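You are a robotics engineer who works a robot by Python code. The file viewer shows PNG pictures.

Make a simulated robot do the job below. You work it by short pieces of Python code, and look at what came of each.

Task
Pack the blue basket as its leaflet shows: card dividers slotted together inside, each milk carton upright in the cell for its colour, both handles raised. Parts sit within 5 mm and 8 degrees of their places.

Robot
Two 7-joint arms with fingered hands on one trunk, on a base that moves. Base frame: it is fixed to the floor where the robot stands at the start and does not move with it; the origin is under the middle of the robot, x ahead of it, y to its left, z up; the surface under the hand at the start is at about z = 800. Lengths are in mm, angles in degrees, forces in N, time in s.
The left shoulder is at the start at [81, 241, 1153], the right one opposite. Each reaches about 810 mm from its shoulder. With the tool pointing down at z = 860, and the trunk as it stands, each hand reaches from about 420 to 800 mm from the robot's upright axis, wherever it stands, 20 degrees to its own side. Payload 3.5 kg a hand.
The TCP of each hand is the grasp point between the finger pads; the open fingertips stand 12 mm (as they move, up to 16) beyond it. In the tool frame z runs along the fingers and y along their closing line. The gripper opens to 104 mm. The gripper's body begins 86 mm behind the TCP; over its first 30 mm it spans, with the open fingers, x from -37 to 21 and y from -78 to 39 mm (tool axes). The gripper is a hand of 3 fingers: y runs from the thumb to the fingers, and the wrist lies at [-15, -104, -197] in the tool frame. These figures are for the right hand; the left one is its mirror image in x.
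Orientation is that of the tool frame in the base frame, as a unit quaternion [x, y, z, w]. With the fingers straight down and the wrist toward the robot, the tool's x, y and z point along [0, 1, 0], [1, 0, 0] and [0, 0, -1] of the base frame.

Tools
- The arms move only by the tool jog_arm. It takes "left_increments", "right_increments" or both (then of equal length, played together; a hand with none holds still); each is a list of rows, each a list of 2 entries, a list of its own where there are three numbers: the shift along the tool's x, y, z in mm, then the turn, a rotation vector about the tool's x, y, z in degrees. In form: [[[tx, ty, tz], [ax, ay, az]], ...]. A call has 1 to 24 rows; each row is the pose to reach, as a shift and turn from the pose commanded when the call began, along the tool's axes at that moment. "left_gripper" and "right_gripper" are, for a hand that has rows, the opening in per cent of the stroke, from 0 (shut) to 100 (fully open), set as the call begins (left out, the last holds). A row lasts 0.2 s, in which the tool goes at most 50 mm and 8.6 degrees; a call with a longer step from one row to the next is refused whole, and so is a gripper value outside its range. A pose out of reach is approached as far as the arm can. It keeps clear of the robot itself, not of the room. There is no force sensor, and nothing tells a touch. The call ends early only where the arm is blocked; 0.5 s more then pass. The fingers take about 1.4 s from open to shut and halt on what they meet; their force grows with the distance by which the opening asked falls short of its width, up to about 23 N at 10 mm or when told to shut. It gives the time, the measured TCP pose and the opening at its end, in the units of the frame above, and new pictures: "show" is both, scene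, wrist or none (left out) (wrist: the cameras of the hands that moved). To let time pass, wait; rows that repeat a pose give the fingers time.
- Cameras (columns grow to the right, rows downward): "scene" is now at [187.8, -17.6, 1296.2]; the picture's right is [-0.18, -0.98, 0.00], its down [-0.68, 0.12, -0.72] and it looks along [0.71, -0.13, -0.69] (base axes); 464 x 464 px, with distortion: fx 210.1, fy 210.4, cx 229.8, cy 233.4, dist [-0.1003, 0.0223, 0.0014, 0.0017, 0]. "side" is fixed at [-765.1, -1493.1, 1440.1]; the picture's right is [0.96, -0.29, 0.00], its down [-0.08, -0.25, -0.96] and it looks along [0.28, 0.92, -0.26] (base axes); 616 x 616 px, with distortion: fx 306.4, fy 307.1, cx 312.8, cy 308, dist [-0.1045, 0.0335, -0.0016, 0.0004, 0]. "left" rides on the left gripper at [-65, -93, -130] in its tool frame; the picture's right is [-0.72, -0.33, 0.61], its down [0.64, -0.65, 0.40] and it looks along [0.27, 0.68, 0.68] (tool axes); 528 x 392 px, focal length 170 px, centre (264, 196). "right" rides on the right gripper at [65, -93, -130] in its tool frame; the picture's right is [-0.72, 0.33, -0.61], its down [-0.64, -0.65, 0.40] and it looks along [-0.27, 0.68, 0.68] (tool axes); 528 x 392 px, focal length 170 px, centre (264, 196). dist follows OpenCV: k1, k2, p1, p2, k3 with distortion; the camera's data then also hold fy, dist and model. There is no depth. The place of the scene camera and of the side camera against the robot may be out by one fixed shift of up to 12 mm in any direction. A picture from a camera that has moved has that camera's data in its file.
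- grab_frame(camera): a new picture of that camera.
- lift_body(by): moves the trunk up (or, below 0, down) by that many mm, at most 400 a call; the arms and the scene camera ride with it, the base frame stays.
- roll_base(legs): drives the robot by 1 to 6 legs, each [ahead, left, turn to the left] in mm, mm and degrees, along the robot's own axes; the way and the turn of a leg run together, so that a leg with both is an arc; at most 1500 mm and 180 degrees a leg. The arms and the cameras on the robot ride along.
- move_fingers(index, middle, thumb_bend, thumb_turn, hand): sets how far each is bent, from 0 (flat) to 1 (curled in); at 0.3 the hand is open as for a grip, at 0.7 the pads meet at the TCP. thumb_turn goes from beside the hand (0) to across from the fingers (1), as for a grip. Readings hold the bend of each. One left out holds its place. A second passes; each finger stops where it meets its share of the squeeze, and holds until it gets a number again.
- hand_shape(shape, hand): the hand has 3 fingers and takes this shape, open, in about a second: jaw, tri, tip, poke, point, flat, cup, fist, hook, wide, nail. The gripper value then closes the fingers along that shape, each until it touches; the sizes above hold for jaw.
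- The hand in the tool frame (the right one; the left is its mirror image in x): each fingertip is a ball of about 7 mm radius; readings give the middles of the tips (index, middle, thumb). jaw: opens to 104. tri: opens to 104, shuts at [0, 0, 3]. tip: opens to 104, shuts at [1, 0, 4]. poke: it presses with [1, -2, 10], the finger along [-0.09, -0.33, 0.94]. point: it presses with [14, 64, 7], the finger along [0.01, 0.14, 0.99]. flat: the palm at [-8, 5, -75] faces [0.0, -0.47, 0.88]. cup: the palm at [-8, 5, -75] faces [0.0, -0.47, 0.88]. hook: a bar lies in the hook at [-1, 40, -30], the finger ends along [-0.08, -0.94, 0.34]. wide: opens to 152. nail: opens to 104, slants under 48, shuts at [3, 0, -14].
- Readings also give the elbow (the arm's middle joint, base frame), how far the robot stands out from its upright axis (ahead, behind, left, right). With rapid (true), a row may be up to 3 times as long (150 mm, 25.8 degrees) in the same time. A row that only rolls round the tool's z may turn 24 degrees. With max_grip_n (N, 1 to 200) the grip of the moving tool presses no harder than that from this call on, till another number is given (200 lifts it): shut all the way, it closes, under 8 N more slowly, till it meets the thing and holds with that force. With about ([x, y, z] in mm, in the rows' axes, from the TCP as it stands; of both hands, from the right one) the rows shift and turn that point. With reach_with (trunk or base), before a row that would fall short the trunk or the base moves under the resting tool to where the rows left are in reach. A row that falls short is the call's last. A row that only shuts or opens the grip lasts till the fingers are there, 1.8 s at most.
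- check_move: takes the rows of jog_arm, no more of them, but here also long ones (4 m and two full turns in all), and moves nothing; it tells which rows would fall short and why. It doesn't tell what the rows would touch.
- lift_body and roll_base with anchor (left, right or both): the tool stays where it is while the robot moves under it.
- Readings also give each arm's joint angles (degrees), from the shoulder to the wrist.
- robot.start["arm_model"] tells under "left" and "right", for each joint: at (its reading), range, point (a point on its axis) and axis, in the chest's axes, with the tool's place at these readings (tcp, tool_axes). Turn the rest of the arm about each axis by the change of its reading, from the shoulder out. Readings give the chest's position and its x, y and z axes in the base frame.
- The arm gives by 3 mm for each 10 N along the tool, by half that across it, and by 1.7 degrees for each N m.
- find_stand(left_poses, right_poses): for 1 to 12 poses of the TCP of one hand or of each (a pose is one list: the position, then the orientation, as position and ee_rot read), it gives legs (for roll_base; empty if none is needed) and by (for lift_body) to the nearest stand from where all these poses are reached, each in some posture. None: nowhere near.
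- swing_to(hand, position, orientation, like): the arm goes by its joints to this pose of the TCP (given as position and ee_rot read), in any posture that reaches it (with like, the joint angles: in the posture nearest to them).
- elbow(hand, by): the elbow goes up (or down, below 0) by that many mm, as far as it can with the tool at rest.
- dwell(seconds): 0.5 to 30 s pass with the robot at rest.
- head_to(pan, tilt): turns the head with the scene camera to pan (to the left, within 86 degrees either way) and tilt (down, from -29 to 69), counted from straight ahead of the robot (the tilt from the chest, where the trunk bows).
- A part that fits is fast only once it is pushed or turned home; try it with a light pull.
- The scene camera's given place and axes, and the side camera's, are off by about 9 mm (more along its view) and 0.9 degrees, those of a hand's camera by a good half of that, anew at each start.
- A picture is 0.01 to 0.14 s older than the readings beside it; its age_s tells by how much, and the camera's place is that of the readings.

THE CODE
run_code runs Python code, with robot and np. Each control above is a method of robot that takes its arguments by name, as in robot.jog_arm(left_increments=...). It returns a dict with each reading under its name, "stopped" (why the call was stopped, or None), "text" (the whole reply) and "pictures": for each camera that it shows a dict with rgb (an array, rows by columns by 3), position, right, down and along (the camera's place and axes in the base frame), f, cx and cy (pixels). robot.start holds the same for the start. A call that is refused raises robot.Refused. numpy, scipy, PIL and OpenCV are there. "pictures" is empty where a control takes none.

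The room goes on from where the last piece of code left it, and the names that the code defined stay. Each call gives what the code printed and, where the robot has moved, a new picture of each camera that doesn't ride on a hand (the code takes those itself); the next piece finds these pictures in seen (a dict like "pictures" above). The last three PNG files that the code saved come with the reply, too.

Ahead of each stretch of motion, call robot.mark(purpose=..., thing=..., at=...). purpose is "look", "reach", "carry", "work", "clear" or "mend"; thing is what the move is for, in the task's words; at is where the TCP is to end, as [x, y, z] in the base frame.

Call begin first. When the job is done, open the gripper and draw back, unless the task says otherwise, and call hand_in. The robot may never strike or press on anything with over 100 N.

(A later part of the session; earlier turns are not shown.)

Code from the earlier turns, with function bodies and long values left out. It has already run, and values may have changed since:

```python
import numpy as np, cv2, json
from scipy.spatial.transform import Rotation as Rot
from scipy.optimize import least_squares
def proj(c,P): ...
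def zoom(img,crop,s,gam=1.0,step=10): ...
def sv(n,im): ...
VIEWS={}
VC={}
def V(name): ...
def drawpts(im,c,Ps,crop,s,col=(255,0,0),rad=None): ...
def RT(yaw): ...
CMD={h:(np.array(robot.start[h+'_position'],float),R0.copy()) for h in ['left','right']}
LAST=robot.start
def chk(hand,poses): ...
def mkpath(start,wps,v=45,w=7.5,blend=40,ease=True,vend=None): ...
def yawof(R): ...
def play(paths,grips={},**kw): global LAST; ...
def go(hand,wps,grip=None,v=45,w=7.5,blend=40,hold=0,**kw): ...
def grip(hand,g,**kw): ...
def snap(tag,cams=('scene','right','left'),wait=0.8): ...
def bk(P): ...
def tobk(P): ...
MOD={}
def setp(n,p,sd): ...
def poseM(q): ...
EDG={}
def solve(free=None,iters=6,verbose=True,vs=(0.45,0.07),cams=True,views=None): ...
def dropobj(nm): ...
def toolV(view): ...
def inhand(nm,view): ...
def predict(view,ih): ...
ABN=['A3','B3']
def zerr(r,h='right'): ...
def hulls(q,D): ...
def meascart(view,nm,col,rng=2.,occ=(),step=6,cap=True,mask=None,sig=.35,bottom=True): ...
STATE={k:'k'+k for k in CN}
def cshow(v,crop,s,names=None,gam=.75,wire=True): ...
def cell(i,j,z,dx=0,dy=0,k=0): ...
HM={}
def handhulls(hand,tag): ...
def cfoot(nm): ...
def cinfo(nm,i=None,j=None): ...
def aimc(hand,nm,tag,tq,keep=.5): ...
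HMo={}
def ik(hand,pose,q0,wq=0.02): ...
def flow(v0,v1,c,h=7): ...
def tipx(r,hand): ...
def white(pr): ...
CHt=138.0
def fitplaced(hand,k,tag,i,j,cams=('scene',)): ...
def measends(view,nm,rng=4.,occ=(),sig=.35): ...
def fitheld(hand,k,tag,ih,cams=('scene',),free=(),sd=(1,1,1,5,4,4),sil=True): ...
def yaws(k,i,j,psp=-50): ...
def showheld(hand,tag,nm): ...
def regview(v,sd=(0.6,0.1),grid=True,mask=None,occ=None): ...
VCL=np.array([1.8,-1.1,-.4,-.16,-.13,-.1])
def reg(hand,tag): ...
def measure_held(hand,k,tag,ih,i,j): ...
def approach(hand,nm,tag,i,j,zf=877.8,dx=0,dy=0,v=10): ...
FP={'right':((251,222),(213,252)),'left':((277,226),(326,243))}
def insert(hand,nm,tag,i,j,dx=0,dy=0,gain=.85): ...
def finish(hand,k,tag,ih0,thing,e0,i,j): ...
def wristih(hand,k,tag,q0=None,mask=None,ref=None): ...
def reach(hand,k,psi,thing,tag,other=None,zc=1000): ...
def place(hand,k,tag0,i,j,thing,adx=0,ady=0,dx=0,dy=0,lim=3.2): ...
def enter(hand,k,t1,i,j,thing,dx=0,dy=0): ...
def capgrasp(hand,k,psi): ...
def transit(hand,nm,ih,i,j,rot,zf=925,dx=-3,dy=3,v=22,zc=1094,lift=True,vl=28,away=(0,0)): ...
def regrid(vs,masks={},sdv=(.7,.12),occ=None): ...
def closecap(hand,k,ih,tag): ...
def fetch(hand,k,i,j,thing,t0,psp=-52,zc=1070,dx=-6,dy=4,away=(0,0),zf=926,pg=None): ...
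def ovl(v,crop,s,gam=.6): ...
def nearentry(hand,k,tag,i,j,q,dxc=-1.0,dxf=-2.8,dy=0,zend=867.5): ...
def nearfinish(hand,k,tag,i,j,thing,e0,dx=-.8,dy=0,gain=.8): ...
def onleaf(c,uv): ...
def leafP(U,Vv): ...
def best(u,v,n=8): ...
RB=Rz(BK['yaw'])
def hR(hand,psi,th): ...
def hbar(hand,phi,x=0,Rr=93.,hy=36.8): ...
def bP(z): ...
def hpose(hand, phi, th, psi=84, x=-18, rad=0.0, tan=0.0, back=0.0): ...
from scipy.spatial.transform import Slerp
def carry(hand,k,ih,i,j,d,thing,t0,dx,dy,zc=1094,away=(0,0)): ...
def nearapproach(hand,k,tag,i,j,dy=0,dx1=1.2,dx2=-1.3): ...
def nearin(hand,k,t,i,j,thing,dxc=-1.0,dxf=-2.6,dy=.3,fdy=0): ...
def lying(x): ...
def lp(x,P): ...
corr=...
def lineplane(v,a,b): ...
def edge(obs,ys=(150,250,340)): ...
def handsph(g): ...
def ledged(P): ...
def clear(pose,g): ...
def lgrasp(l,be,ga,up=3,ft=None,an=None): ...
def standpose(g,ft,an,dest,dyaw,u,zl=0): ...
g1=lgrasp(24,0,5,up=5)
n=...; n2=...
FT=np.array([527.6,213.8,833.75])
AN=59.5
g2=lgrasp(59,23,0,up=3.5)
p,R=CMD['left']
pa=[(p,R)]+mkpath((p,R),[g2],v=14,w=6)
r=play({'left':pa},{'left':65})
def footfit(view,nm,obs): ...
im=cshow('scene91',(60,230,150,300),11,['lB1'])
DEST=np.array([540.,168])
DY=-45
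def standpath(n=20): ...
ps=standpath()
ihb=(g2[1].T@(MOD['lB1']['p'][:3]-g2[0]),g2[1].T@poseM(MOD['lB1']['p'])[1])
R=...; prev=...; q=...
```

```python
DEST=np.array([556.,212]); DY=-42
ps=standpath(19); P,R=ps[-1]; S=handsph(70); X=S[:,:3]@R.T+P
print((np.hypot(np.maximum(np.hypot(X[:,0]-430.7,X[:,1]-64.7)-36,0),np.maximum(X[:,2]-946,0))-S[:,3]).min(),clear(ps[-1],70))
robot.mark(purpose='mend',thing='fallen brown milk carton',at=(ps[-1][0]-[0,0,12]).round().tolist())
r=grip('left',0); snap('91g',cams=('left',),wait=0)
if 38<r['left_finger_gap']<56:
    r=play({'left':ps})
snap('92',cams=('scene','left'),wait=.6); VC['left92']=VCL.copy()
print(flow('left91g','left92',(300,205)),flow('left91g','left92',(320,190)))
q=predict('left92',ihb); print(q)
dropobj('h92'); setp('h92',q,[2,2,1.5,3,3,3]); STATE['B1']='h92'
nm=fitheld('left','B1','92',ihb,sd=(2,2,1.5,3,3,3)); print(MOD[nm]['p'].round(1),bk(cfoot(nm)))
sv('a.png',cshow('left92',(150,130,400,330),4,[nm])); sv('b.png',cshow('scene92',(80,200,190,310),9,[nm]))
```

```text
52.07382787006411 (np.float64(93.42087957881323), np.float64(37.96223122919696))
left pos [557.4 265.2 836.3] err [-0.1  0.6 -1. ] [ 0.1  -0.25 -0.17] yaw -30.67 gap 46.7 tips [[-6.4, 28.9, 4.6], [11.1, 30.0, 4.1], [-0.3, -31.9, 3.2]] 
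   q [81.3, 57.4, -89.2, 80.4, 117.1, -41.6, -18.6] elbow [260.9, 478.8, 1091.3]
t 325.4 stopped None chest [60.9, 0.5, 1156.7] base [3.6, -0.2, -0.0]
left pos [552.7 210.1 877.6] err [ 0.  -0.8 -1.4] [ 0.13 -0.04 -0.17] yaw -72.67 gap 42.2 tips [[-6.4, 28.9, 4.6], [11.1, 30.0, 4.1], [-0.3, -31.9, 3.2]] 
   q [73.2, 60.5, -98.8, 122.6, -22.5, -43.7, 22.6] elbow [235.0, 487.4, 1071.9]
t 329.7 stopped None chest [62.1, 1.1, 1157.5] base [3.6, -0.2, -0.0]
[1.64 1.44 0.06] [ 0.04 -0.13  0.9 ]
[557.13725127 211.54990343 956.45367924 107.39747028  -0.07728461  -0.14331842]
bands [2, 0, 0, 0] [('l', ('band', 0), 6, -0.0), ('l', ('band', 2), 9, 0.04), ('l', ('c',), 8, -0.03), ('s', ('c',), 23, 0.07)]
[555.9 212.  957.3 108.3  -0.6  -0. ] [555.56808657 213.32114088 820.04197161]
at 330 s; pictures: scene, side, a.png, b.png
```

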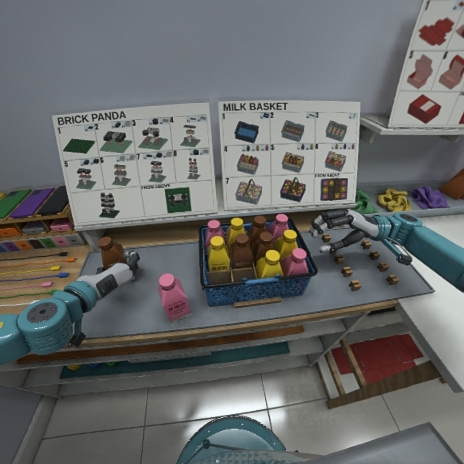

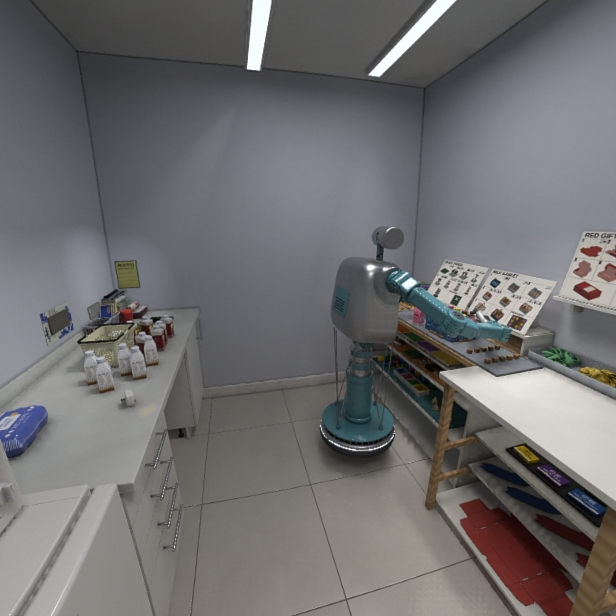

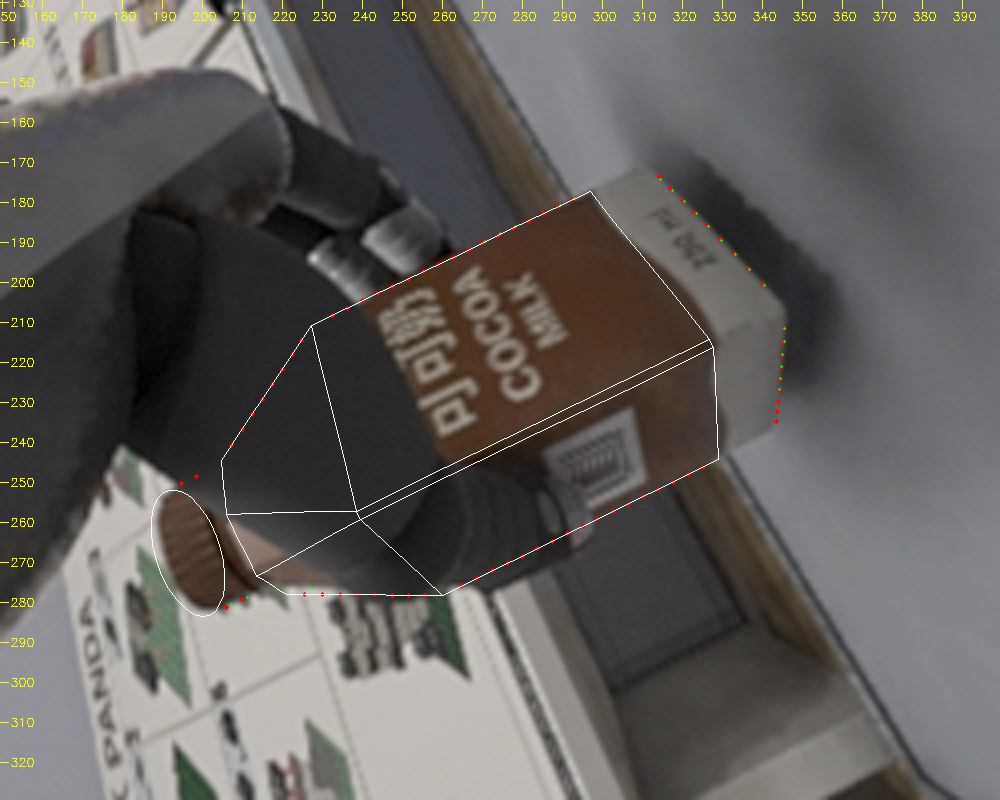

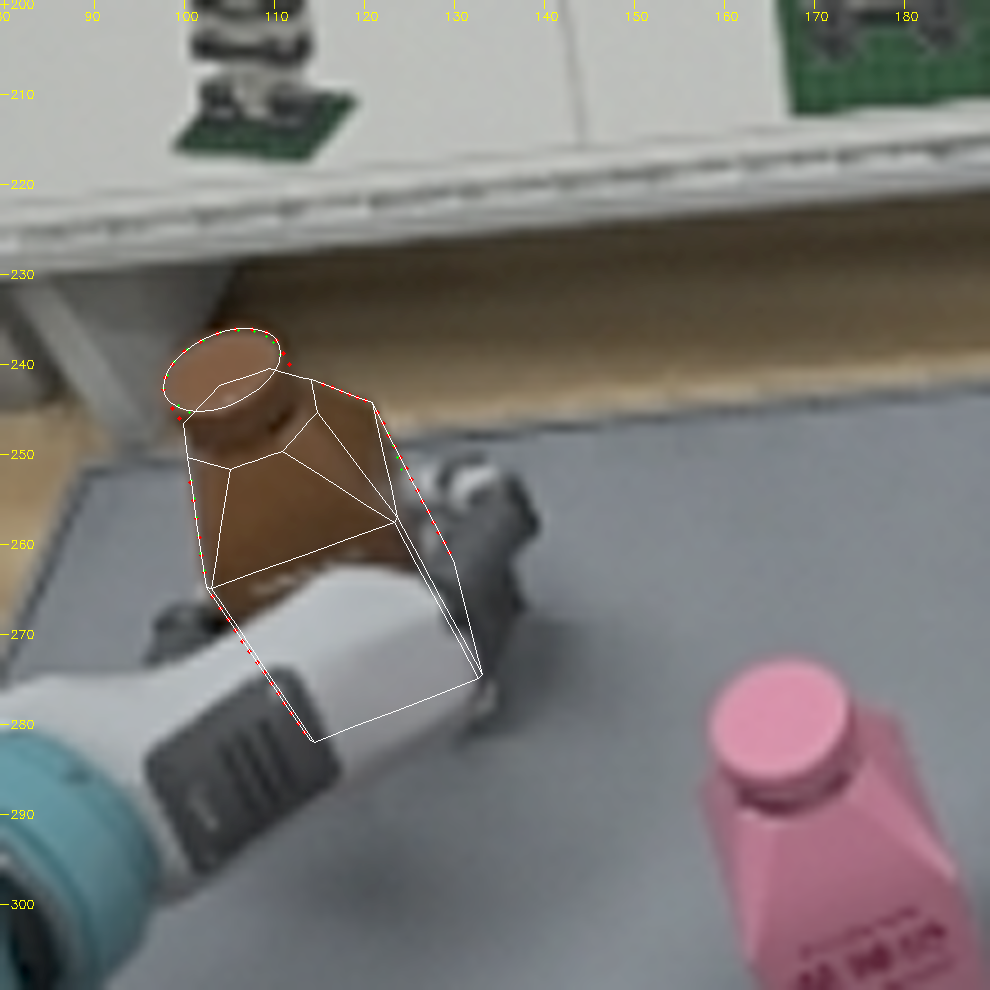

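```python
p,R=CMD['left']
q=MOD['h92']['p'].copy(); q[2]=946.5; q[4:]=0; q[3]-=90
setp('kB1',q,[2,2,.5,2,.05,.05]); 
for k_ in [k_ for k_,e in EDG.items() if 'kB1' in e['deps']]: EDG.pop(k_)
pg,dB1=yaws('B1',-1,1,-52); print(pg,dB1)
CAPZ=-7.5; CAPX=-0.5
gc=capgrasp('left','B1',pg); top=(gc[0]+[0,0,24],gc[1])
pd=(p-[0,0,11.2],R); sl=Slerp([0,1],Rot.from_matrix([R,gc[1]])); Rv=RT(yawof(R)) 
n=17; pa=[]
for k in range(1,n+1):
    s=k/n; uz=1-(1-s)**2.2; ur=s*s*(3-2*s)*.55+s*.45
    P=pd[0]*(1-uz)+top[0]*uz; P[:2]+=-np.sin(np.pi*s)*8*R[:2,2]
    if k==1: P=pd[0]*.45+P*.55
    pa.append((P,sl(ur).as_matrix()))
Hs=hulls(q,MOD['CD']['p'])
def cdist(pose,g):
    S=handsph(g); X=S[:,:3]@pose[1].T+pose[0]; return min(((X@eq[:,:3].T+eq[:,3]).max(1)-S[:,3]).min() for eq in Hs)
print([round(cdist(x,76),1) for x in [pd]+pa],[round(np.degrees(Rot.from_matrix(a[1]@b[1].T).magnitude()),1) for a,b in zip(pa[1:],pa[:-1])])
print(chk('left',[pd]+pa))
```

```text
-30.404032676149427 -21.595967323850573
[np.float64(8.2), np.float64(8.5), np.float64(9.1), np.float64(12.2), np.float64(13.6), np.float64(15.4), np.float64(16.9), np.float64(18.0), np.float64(19.7), np.float64(19.0), np.float64(18.4), np.float64(19.1), np.float64(19.9), np.float64(20.6), np.float64(21.3), np.float64(21.3), np.float64(21.4), np.float64(22.4)] [np.float64(3.3), np.float64(3.9), np.float64(4.5), np.float64(5.0), np.float64(5.4), np.float64(5.6), np.float64(5.8), np.float64(5.8), np.float64(5.8), np.float64(5.6), np.float64(5.4), np.float64(5.0), np.float64(4.5), np.float64(3.9), np.float64(3.3), np.float64(2.5)]
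every row is in reach
left fingertips at the last pose, as now bent (base frame): [[577.0, 192.0, 959.0], [587.0, 206.0, 959.0], [528.0, 228.0, 960.0]]
at 330 s; pictures: scene, side
```

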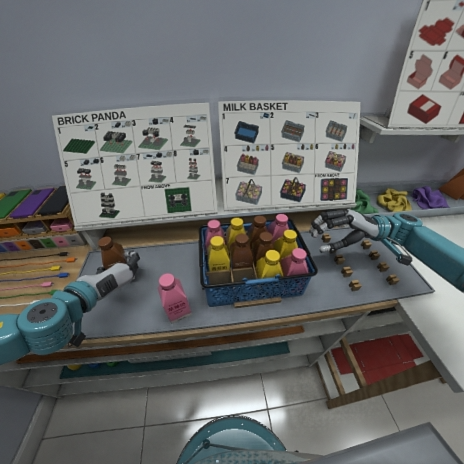

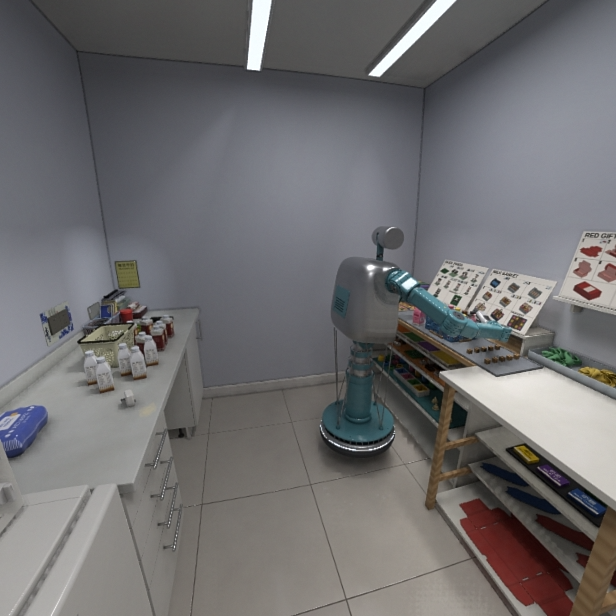

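```python
top=(gc[0]+[0,0,.5],gc[1]); n=16; pa=[]
for k in range(1,n+1):
    s=k/n; uz=1-(1-s)**2.4; ur=s*s*(3-2*s)*.55+s*.45
    P=pd[0]*(1-uz)+top[0]*uz; P[:2]+=-np.sin(np.pi*s)*6*R[:2,2]
    if k==1: P=pd[0]*.45+P*.55
    pa.append((P,sl(ur).as_matrix()))
cd=[round(cdist(x,74),1) for x in [pd]+pa]; print(min(cd))
assert min(cd)>6
robot.mark(purpose='mend',thing='fallen brown milk carton',at=pd[0].round().tolist())
r=go('left',[pd],v=6)
if zerr(r,'left')<4:
    r=grip('left',72)
    robot.mark(purpose='reach',thing='brown milk carton',at=gc[0].round().tolist())
    r=play({'left':pa})
snap('93',cams=('scene','left'),wait=.6); STATE['B1']='kB1'
ihB1=wristih('left','B1','93')
sv('a.png',cshow('left93',(210,160,380,320),5.5,['w93']))
```

```text
7.8
left pos [553.7 210.8 866.1] err [ 1.  -0.1 -1.7] [ 0.13 -0.04 -0.17] yaw -72.67 gap 42.2 tips [[-6.4, 28.9, 4.6], [11.1, 30.0, 4.1], [-0.3, -31.9, 3.2]] 
   q [71.4, 59.6, -98.5, 120.8, -24.7, -43.3, 23.9] elbow [235.5, 483.5, 1066.7]
t 330.6 stopped None chest [61.9, 1.2, 1157.6] base [3.6, -0.2, -0.0]
left pos [553.7 210.8 866. ] err [ 1.  -0.1 -1.8] [ 0.1   0.12 -0.18] yaw -72.68 gap 76.2 tips [[-5.6, 43.8, 3.6], [10.7, 44.8, 4.3], [0.4, -46.7, 3.1]] 
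   q [71.4, 59.6, -98.5, 120.7, -24.7, -43.2, 23.9] elbow [235.5, 483.5, 1066.7]
t 332.0 stopped None chest [61.8, 1.1, 1157.6] base [3.6, -0.2, -0.0]
left pos [554.6 211.2 940.8] err [-0.4 -0.2  0.7] [-0.21  0.14  0.31] yaw -30.10 gap 76.4 tips [[-5.6, 43.8, 3.6], [10.7, 44.8, 4.3], [0.4, -46.7, 3.1]] 
   q [96.4, 55.9, -88.8, 106.5, 72.9, -54.7, 25.4] elbow [275.5, 477.6, 1142.5]
t 335.8 stopped None chest [61.8, 1.1, 1158.0] base [3.6, -0.2, -0.0]
w93 48 [557.  214.3 946.   17.6  -0.    0. ] [0.35 0.17 0.54 0.75] in hand [ 3.1  0.4 -5.9]
at 336 s; pictures: scene, side, a.png
```

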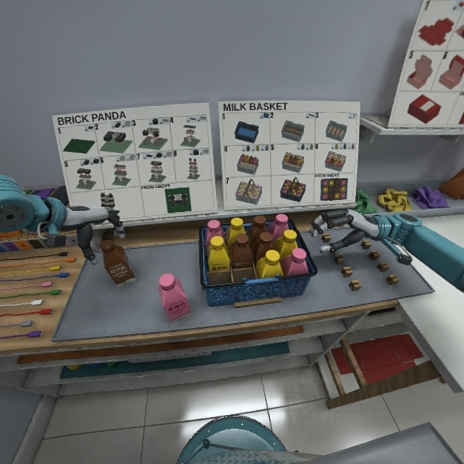

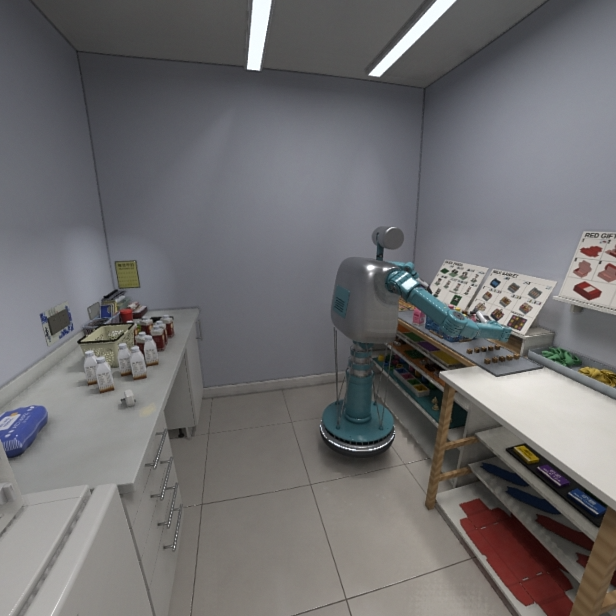

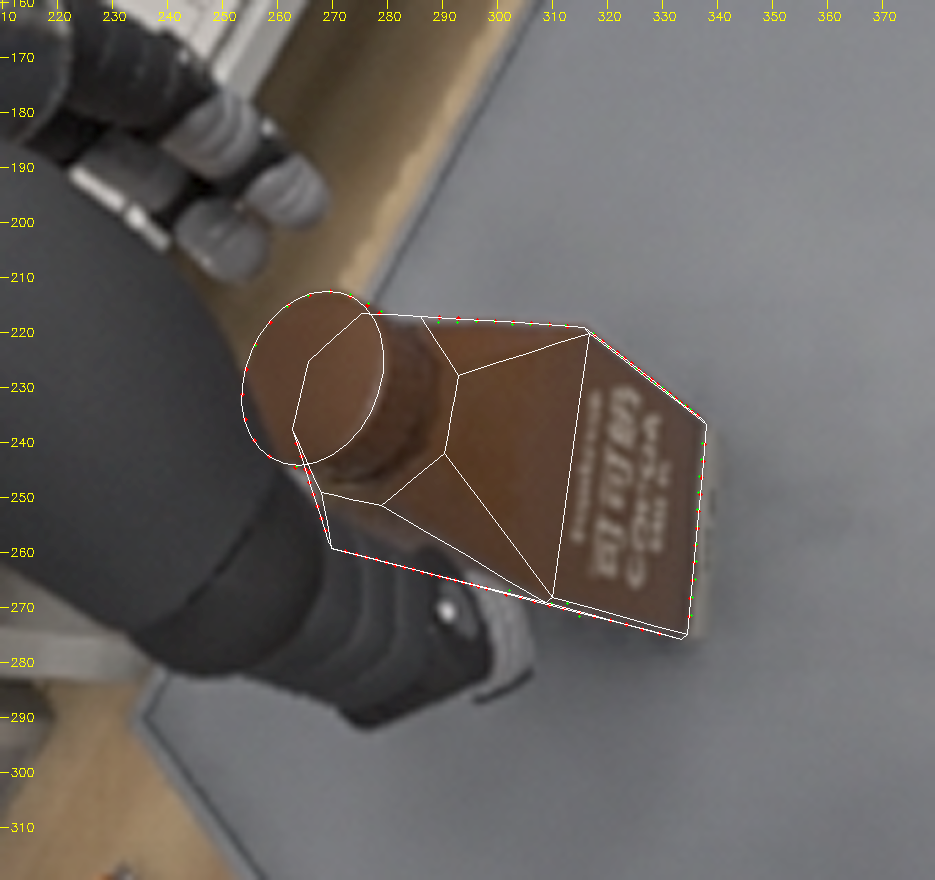

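```python
def closecap(hand,k,ih,tag):
    s=1 if hand=='right' else -1; p,R=CMD[hand]
    d=ih[0]-np.array([CAPX*s,0.3,CAPZ]); t=(p+R@d*.9,R)
    if abs(d[0])>.7 or abs(d[1])>1.8 or d[2]>.7 or d[2]<-1.2: play({hand:[t]})
    r=grip(hand,0); snap(tag,cams=(hand,),wait=.6)
    i2=wristih(hand,k,tag,mask=HM[hand]); tx=tipx(r,hand); ex=i2[0][0]*s
    ok=-1.6<ex<1.0 and 17<r[hand+'_finger_gap']<26 and i2[0][2]<-6.5
    print('tips',tx,'ok',ok); return ok,(np.r_[i2[0][:2],(i2[0][2]+CAPZ)/2],i2[1])
MOD['kB1']['p'][:4]=MOD['kB1']['p0'][:4]=MOD['w93']['p'][:4]
p,R=CMD['left']; d=ihB1[0]-np.array([.4,.3,-7.7]); t=(p+R@d,R)
r=play({'left':[t,t]},{'left':40}); snap('93b',cams=('left',),wait=.6)
ihB1=wristih('left','B1','93b')
sv('a.png',cshow('left93b',(210,160,380,320),5.5,['w93b']))
```

```text
left pos [556.9 213.9 937.4] err [ 0.4  0.2 -0.9] [ 0.   -0.    0.15] yaw -30.25 gap 45.2 tips [[-6.6, 28.6, 3.8], [10.8, 27.6, 3.8], [-0.4, -31.9, 3.4]] 
   q [96.1, 55.9, -89.0, 105.9, 73.0, -54.1, 24.5] elbow [272.5, 474.8, 1142.8]
t 336.7 stopped None chest [61.7, 1.1, 1158.0] base [3.6, -0.2, -0.0]
w93b 53 [557.4 214.1 945.6  17.1  -0.    0. ] [0.35 0.17 0.49 0.82] in hand [-0.3 -0.1 -8.5]
at 337 s; pictures: scene, side, a.png
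```

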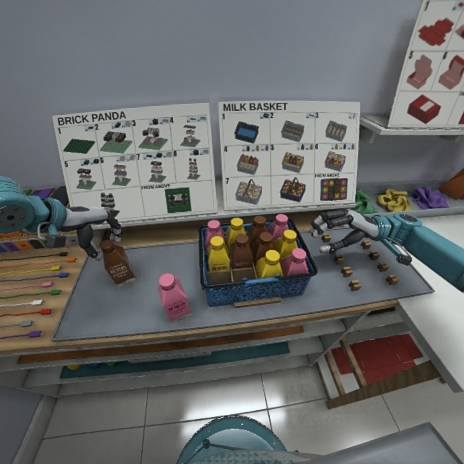

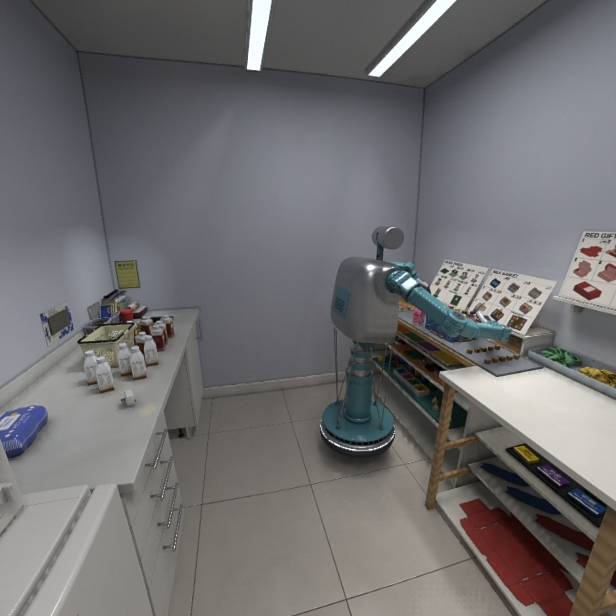

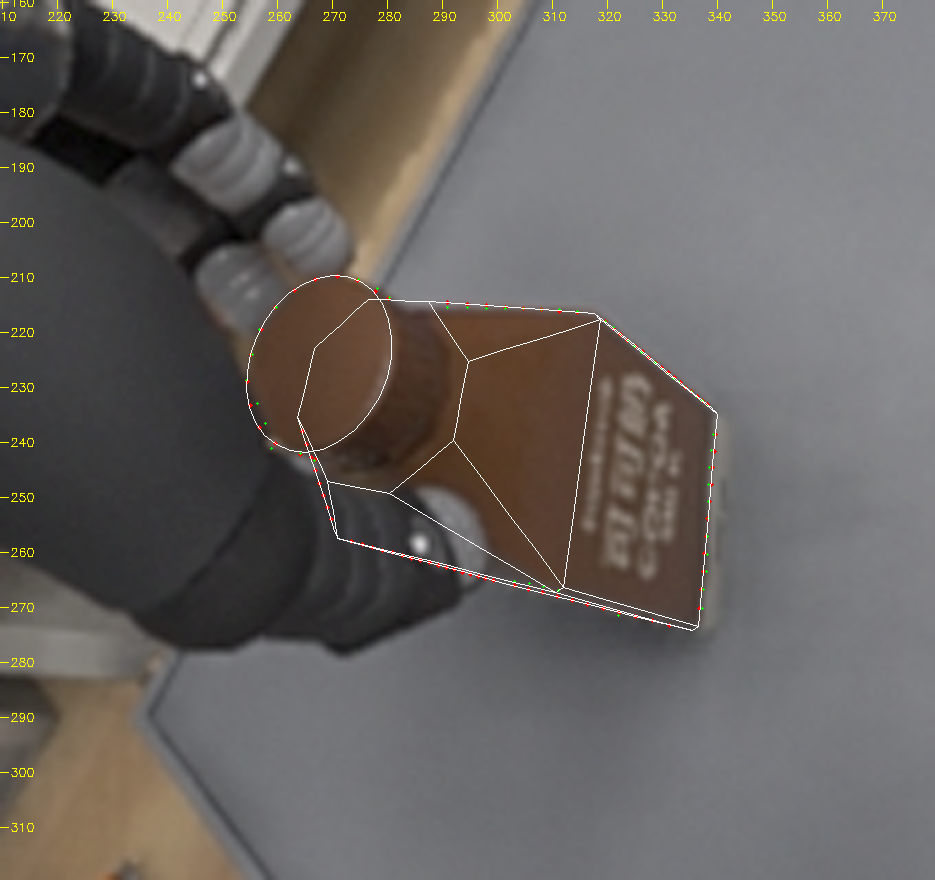

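```python
ok,ih1=closecap('left','B1',(np.array([.5,.3,CAPZ]),ihB1[1]),'93g')
if ok:
    robot.mark(purpose='carry',thing='brown milk carton',at=np.r_[cell(-1,1,0)[:2],944].round().tolist())
    p,R=CMD['left']; r=play({'left':[(p+[0,0,z],R) for z in (2,5.5,9)]})
    snap('93l',cams=('left',),wait=.8)
    print([flow('left93g','left93l',c_) for c_ in FP['left']],tipx(r,'left'))
    sv('a.png',np.hstack([zoom(VIEWS[k]['rgb'],(240,195,350,285),6,.6) for k in ('left93g','left93l')]))
```

```text
left pos [557.2 214.  937.5] err [ 0.7  0.3 -0.8] [-0.1  -0.06  0.15] yaw -30.25 gap 22.5 tips [[-5.8, 19.1, 3.8], [11.3, 15.6, 4.4], [-0.3, -21.0, 2.8]] 
   q [96.1, 55.9, -89.0, 105.9, 73.0, -54.1, 24.5] elbow [272.5, 474.8, 1142.8]
t 338.0 stopped None chest [61.8, 1.1, 1157.9] base [3.6, -0.2, -0.0]
w93g 45 [557.4 213.9 945.5  16.7  -0.   -0. ] [0.34 0.19 0.64 0.79] in hand [-0.6 -0.2 -8.3]
tips (array([-0.9, -0.7]), np.float64(20.3)) ok True
left pos [556.2 213.  946.2] err [-0.3 -0.7 -1.1] [ 0.   -0.    0.15] yaw -30.25 gap 20.6 tips [[-5.8, 19.1, 3.8], [11.5, 15.2, 4.2], [0.2, -20.3, 3.1]] 
   q [97.0, 55.8, -88.3, 105.8, 74.1, -55.3, 24.2] elbow [272.5, 474.8, 1144.1]
t 339.1 stopped None chest [61.9, 1.2, 1157.9] base [3.6, -0.2, -0.0]
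[array([-0.46, -0.77,  0.97]), array([ 1.83, -0.3 ,  0.88])] (array([-1.1, -0.3]), np.float64(20.0))
at 339 s; pictures: scene, side, a.png
```

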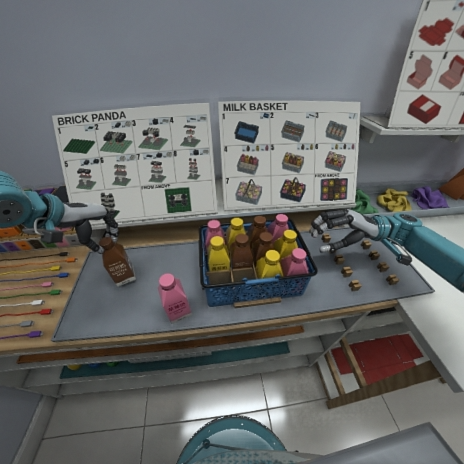

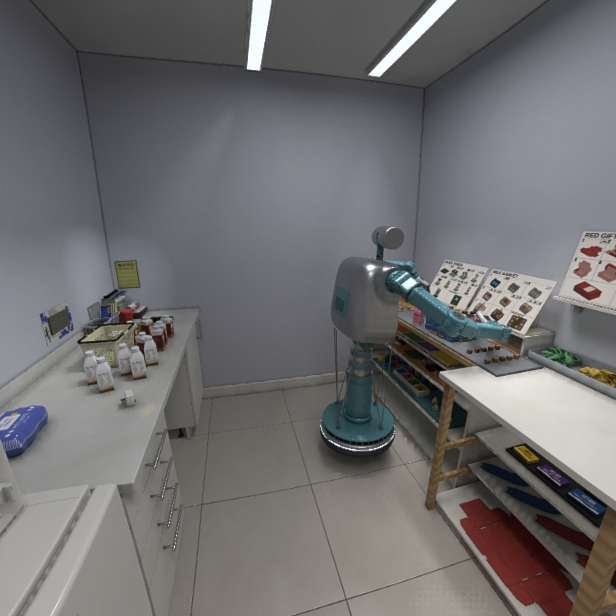

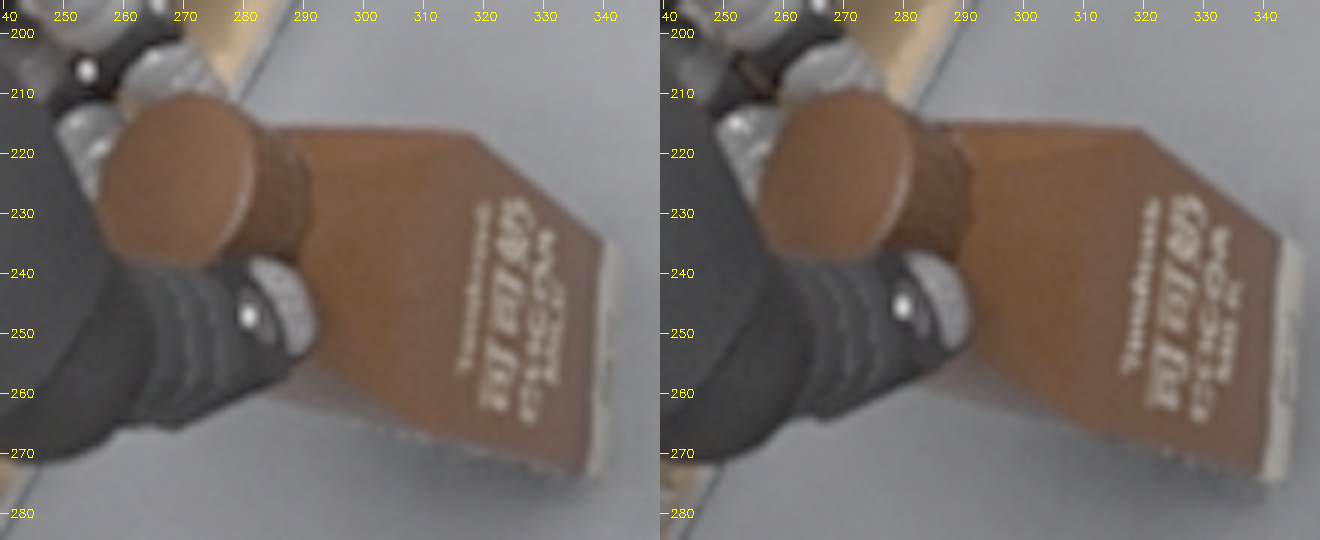

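```python
MOD['kB1']['p'][:4]=MOD['w93g']['p'][:4]
pg,dB1=yaws('B1',-1,1,-52)
pa=transit('left','kB1',ih1,-1,1,dB1,zf=926.5,dx=3,dy=1.5,zc=1092,v=20,vl=24); print(len(pa))
play({'left':pa})
nm,e,ey=measure_held('left','B1','93h',ih1,-1,1); print([flow('left93l','left93h',c_) for c_ in FP['left']])
sv('b.png',showheld('left','93h',nm))
```

```text
29
left pos [ 455.3 -103.1 1055.2] err [-0.6 -0.4 -1.4] [ 0.13  0.09 -0.1 ] yaw -50.38 gap 20.4 tips [[-5.8, 19.1, 3.8], [11.5, 15.2, 4.2], [0.0, -18.4, 2.5]] 
   q [112.9, 9.7, -84.6, 99.3, 78.8, -67.6, 44.4] elbow [375.6, 265.1, 1219.3]
t 345.6 stopped None chest [62.3, 0.2, 1153.2] base [3.6, -0.2, -0.0]
left93h VC [ 0.71 -0.22 -0.92 -0.1  -0.04  0.  ] leaf 13 0.08 ridge res [0.0, -0.02]
scene93h VC [-0.15  0.09 -0.15 -0.    0.    0.03] leaf 22 0.04 ridge res [0.05]
bands [1, 1, 2, 1] [('l', ('band', 1), 9, 0.02), ('s', ('band', 1), 9, 0.12), ('l', ('end', 0), 3, -0.26), ('l', ('end', 1), 3, -0.06), ('s', ('end', 0), 3, -0.39), ('l', ('c',), 30, -0.17), ('s', ('c',), 26, -0.18)]
h93h cap [ -58.7   28.6 1064.3] foot [-64.6  28.2 927.1] yaw -0.9 sd [0.91 0.43 0.61 0.64 0.4  0.26]
   foot-cell [-4.7 -0.2] cap-cell [1.2 0.1] yaw -0.9
[array([-0.5 ,  0.11,  0.97]), array([0.06, 0.3 , 0.94])]
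at 346 s; pictures: scene, side, b.png
```

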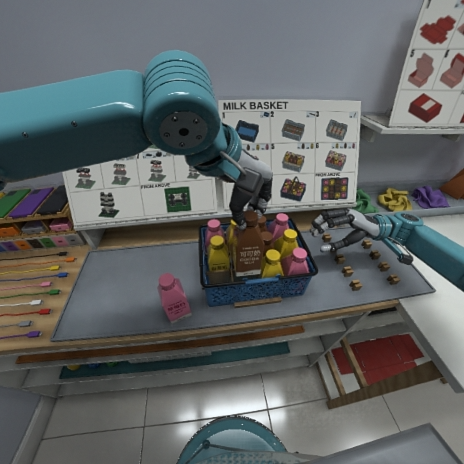

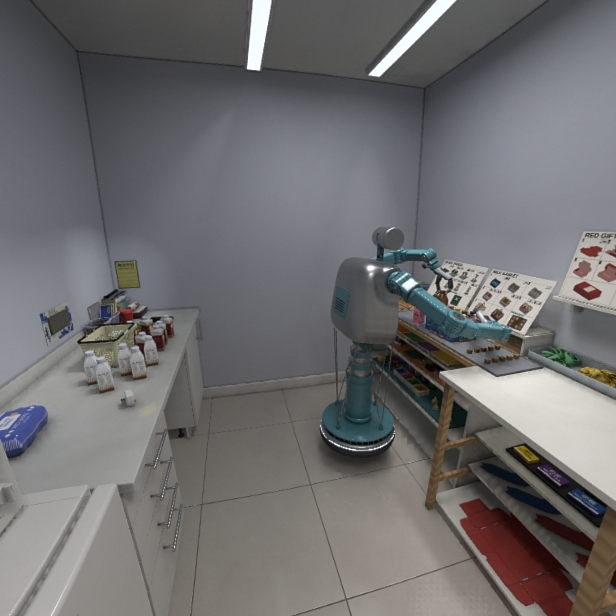

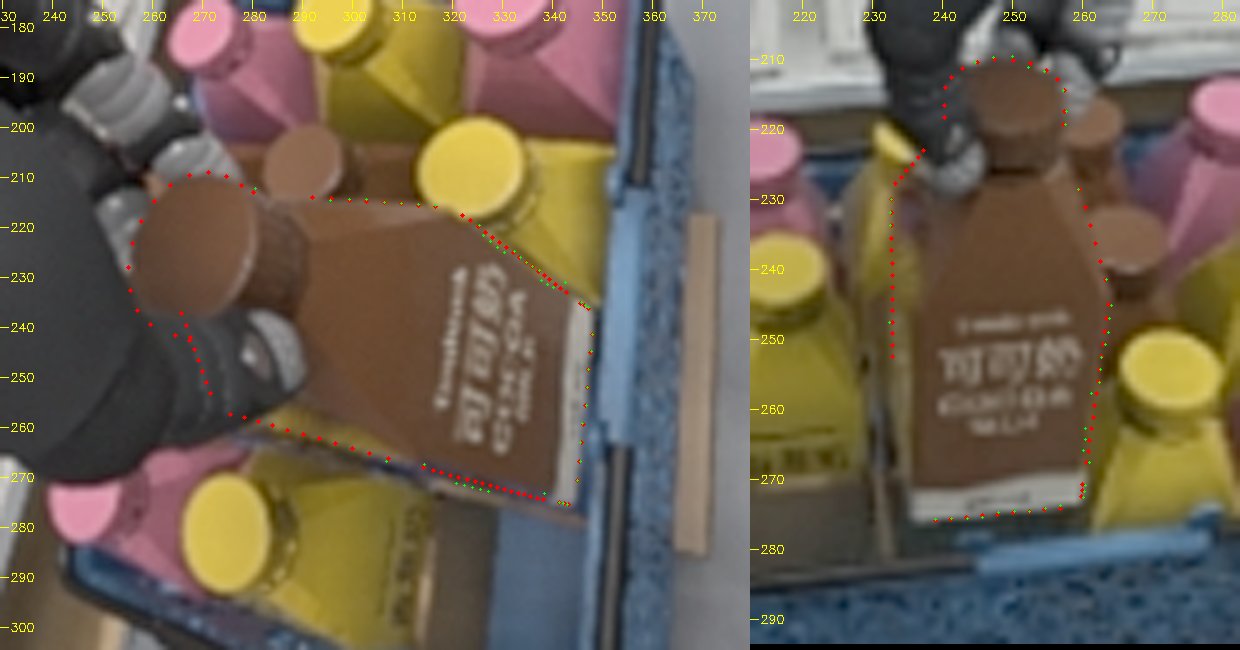

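```python
def nearapproach(hand,k,tag,i,j,dy=0,dx1=1.4,dx2=-1.3):
    nm='h'+tag
    w=[aimc(hand,nm,tag,cell(i,j,z+CHt,dx,dy),keep=.45) for z,dx in ((923,dx1),(901,dx1),(878,dx2))]
    go(hand,w,v=10,w=2,blend=3)
    ih=inhand(nm,hand+tag); t=tag+'b'; snap(t,cams=('scene',hand),wait=.6)
    if hand=='left': VC[hand+t]=VCL.copy()
    fl=[flow(hand+tag,hand+t,c_) for c_ in FP[hand]]; print('flow',fl)
    setp('h'+t,predict(hand+t,ih),[1]*6); STATE[k]='h'+t; reg(hand,t)
    still=max(abs(fl[0][:2]).max(),abs(fl[1][:2]).max())<.5
    n2=fitheld(hand,k,t,ih,sd=(.6,.6,.6,.6,.25,.25) if still else (1,1,1,3,1.2,1.2)); cinfo(n2,i,j)
    sv('a.png',showheld(hand,t,n2)); return t
t=nearapproach('left','B1','93h',-1,1,dy=.3)
```

```text
left pos [ 452.9 -103.  1008.6] err [-0.  -0.2  0.9] [ 0.05 -0.2  -0.04] yaw -49.43 gap 19.7 tips [[-5.8, 19.1, 3.8], [11.5, 15.2, 4.2], [-1.1, -20.9, 2.9]] 
   q [109.0, 10.2, -90.2, 104.3, 68.5, -64.2, 51.3] elbow [378.6, 265.5, 1200.2]
t 347.6 stopped None chest [61.4, -0.6, 1158.3] base [3.6, -0.2, -0.0]
flow [array([ 0.66, -0.67,  0.98]), array([ 0.31, -0.82,  0.91])]
left93hb VC [ 0.49 -0.12 -0.85 -0.1  -0.14  0.06] leaf 15 0.1 ridge res [-0.01]
scene93hb VC [ 0.04  0.11 -0.18 -0.01  0.01  0.01] leaf 20 0.04 ridge res [-0.03]
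bands [0, 0, 1, 1] [('l', ('end', 1), 3, -0.02), ('s', ('end', 1), 3, 0.72), ('l', ('c',), 11, -0.13), ('s', ('c',), 4, 0.04)]
h93hb cap [ -60.4   30.7 1017.4] foot [-61.5  34.7 880.1] yaw 1.7 sd [0.77 0.65 0.76 1.26 0.94 0.46]
   foot-cell [-1.6  6.3] cap-cell [-0.5  2.3] yaw 1.6
at 348 s; pictures: scene, side, a.png
```

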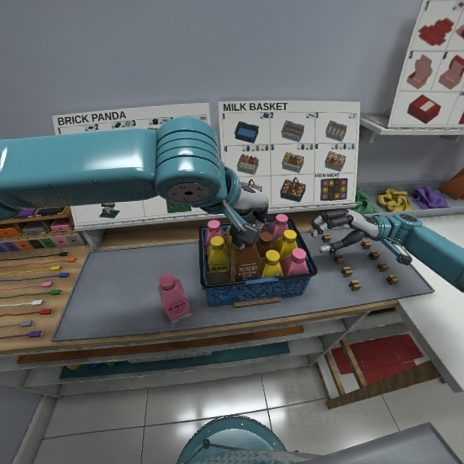

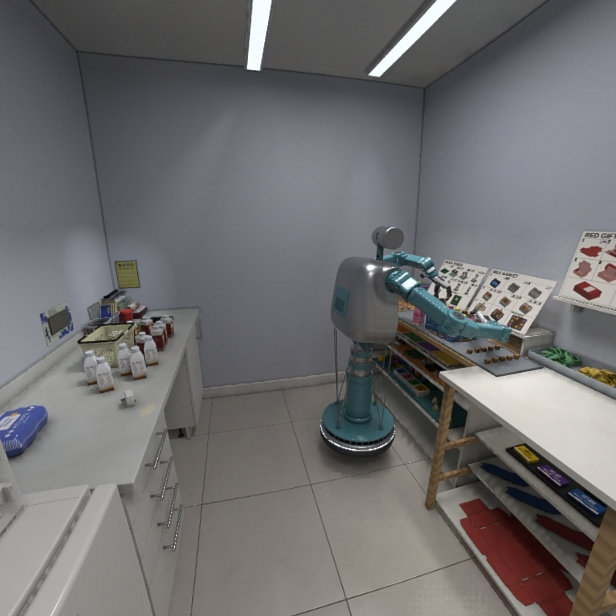

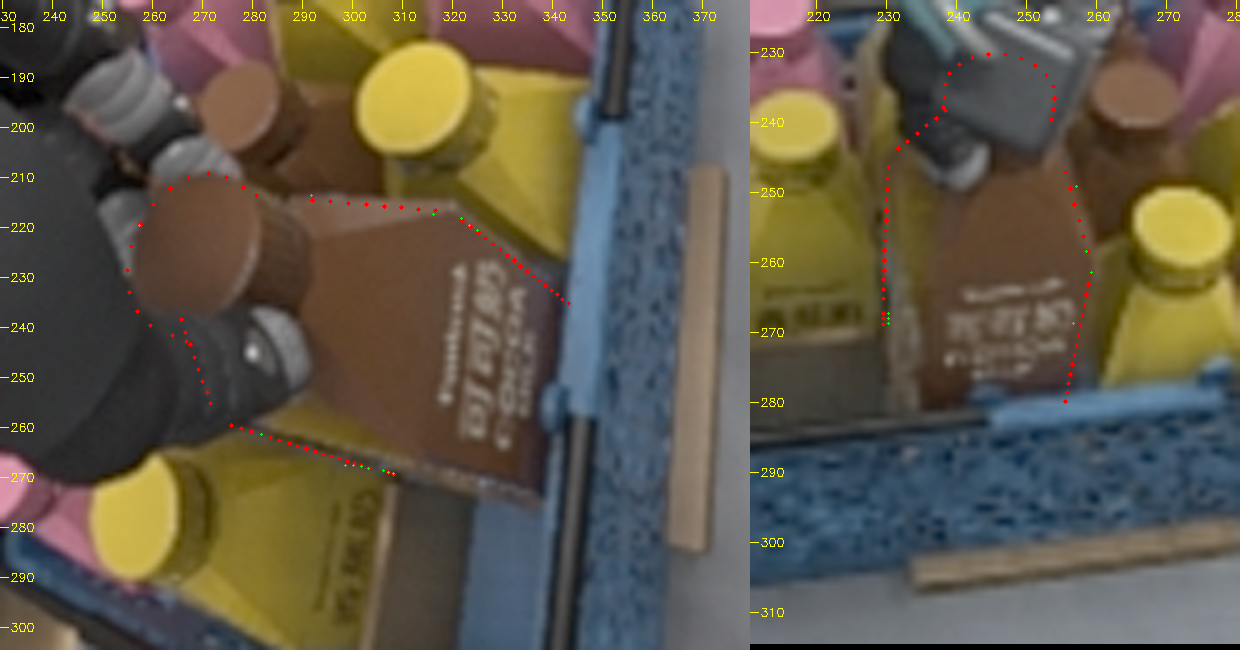

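```python
from scipy.ndimage import map_coordinates, gaussian_filter
def phototrack(hand,t0,t1,nm0,zr=(-54,-96),lat=21,cams=('scene',),sd=(1,1,.7,2,.8,.8)):
    q0=MOD[nm0]['p']; p0,R0_=poseM(q0); ih=inhand(nm0,hand+t0); qp=predict(hand+t1,ih)
    nd=R0_.T@(RB@np.array([-1.,0,0])); ax=int(np.argmax(abs(nd))); n=np.zeros(3); n[ax]=np.sign(nd[ax]); tt=np.cross([0,0,1.],n)
    G=lambda v:gaussian_filter(VIEWS[v]['rgb'].astype(float).mean(2),.7)
    sm=lambda g,uv:map_coordinates(g,[uv[:,1],uv[:,0]],order=3,mode='nearest')
    def nz(a,X):
        a=a-X@np.linalg.lstsq(X,a,rcond=None)[0]; return a/a.std()
    T=[]
    for cm in (hand,)+tuple(cams):
        st=1.5 if cm==hand else 2.2
        U,W=np.meshgrid(np.arange(-lat,lat+.1,st),np.arange(zr[1],zr[0],st)); L=n*25.7+U.reshape(-1,1)*tt+W.reshape(-1,1)*[0,0,1.]
        X=np.c_[np.ones(U.size),U.ravel(),W.ravel()]
        T.append((cm,L,X,nz(sm(G(cm+t0),proj(V(cm+t0),L@R0_.T+p0)),X),G(cm+t1),.06 if cm==hand else .09))
    a=np.linspace(-1.2,1.2,15)+np.arctan2(*(R0_.T@(np.array(V(hand+t0)['position'])-p0))[1::-1])
    L=np.array([[r_*np.cos(x),r_*np.sin(x),0] for x in a for r_ in np.arange(11.5,18.6,1)]); X=np.ones((len(L),1))
    fl=flow(hand+t0,hand+t1,FP[hand][0]); capuv=proj(V(hand+t0),p0)+fl[:2]
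    def f(q):
        p,R=poseM(q); o=[(q-qp)/sd,(proj(V(hand+t1),p)-capuv)/.25]
        for cm,L,X,ref,g,w in T: o.append((nz(sm(g,proj(V(cm+t1),L@R.T+p)),X)-ref)/.4*w*1.6)
        return np.concatenate(o)
    s=least_squares(f,qp,diff_step=None,x_scale=sd); p,R=poseM(s.x)
    print('ncc',[round(float(np.mean(nz(sm(g,proj(V(cm+t1),L@R.T+p)),X)*ref)),3) for cm,L,X,ref,g,w in T],'pred foot',tobk(qp[:3]-poseM(qp)[1][:,2]*137.3).round(1),'sd',np.sqrt(np.diag(np.linalg.inv(s.jac.T@s.jac))).round(2))
    nm='h'+t1; dropobj(nm); setp(nm,s.x,[.5]*6); MOD[nm]['post']=np.sqrt(np.diag(np.linalg.inv(s.jac.T@s.jac))); return nm
nm=phototrack('left','93h','93hb','h93h'); cinfo(nm,-1,1)
def ovc(v,nm,crop,s):
    im=cshow(v,crop,s,[nm]); c=V(v)
    for n_,L in (('X0',85),('X1',85),(ABN[1],115)):
        p_,R_=poseM(MOD[n_]['p']); drawpts(im,c,[p_+t_*R_[:,1] for t_ in np.arange(-L,L+1,10)],crop,s,(0,255,255))
    return im
sv('a.png',ovc('left93hb',nm,(240,180,370,300),7)); sv('b.png',ovc('scene93hb',nm,(210,225,285,295),13))
```

```text
ncc [0.951, 0.901] pred foot [-59.8  30.5 879.8] sd [0.51 0.26 0.55 0.95 0.34 0.38]
h93hb cap [ -60.6   29.9 1016.9] foot [-59.6  29.9 879.6] yaw 1.0 sd [0.51 0.26 0.55 0.95 0.34 0.38]
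   foot-cell [0.3 1.5] cap-cell [-0.7  1.5] yaw 0.9
at 348 s; pictures: a.png, b.png
```

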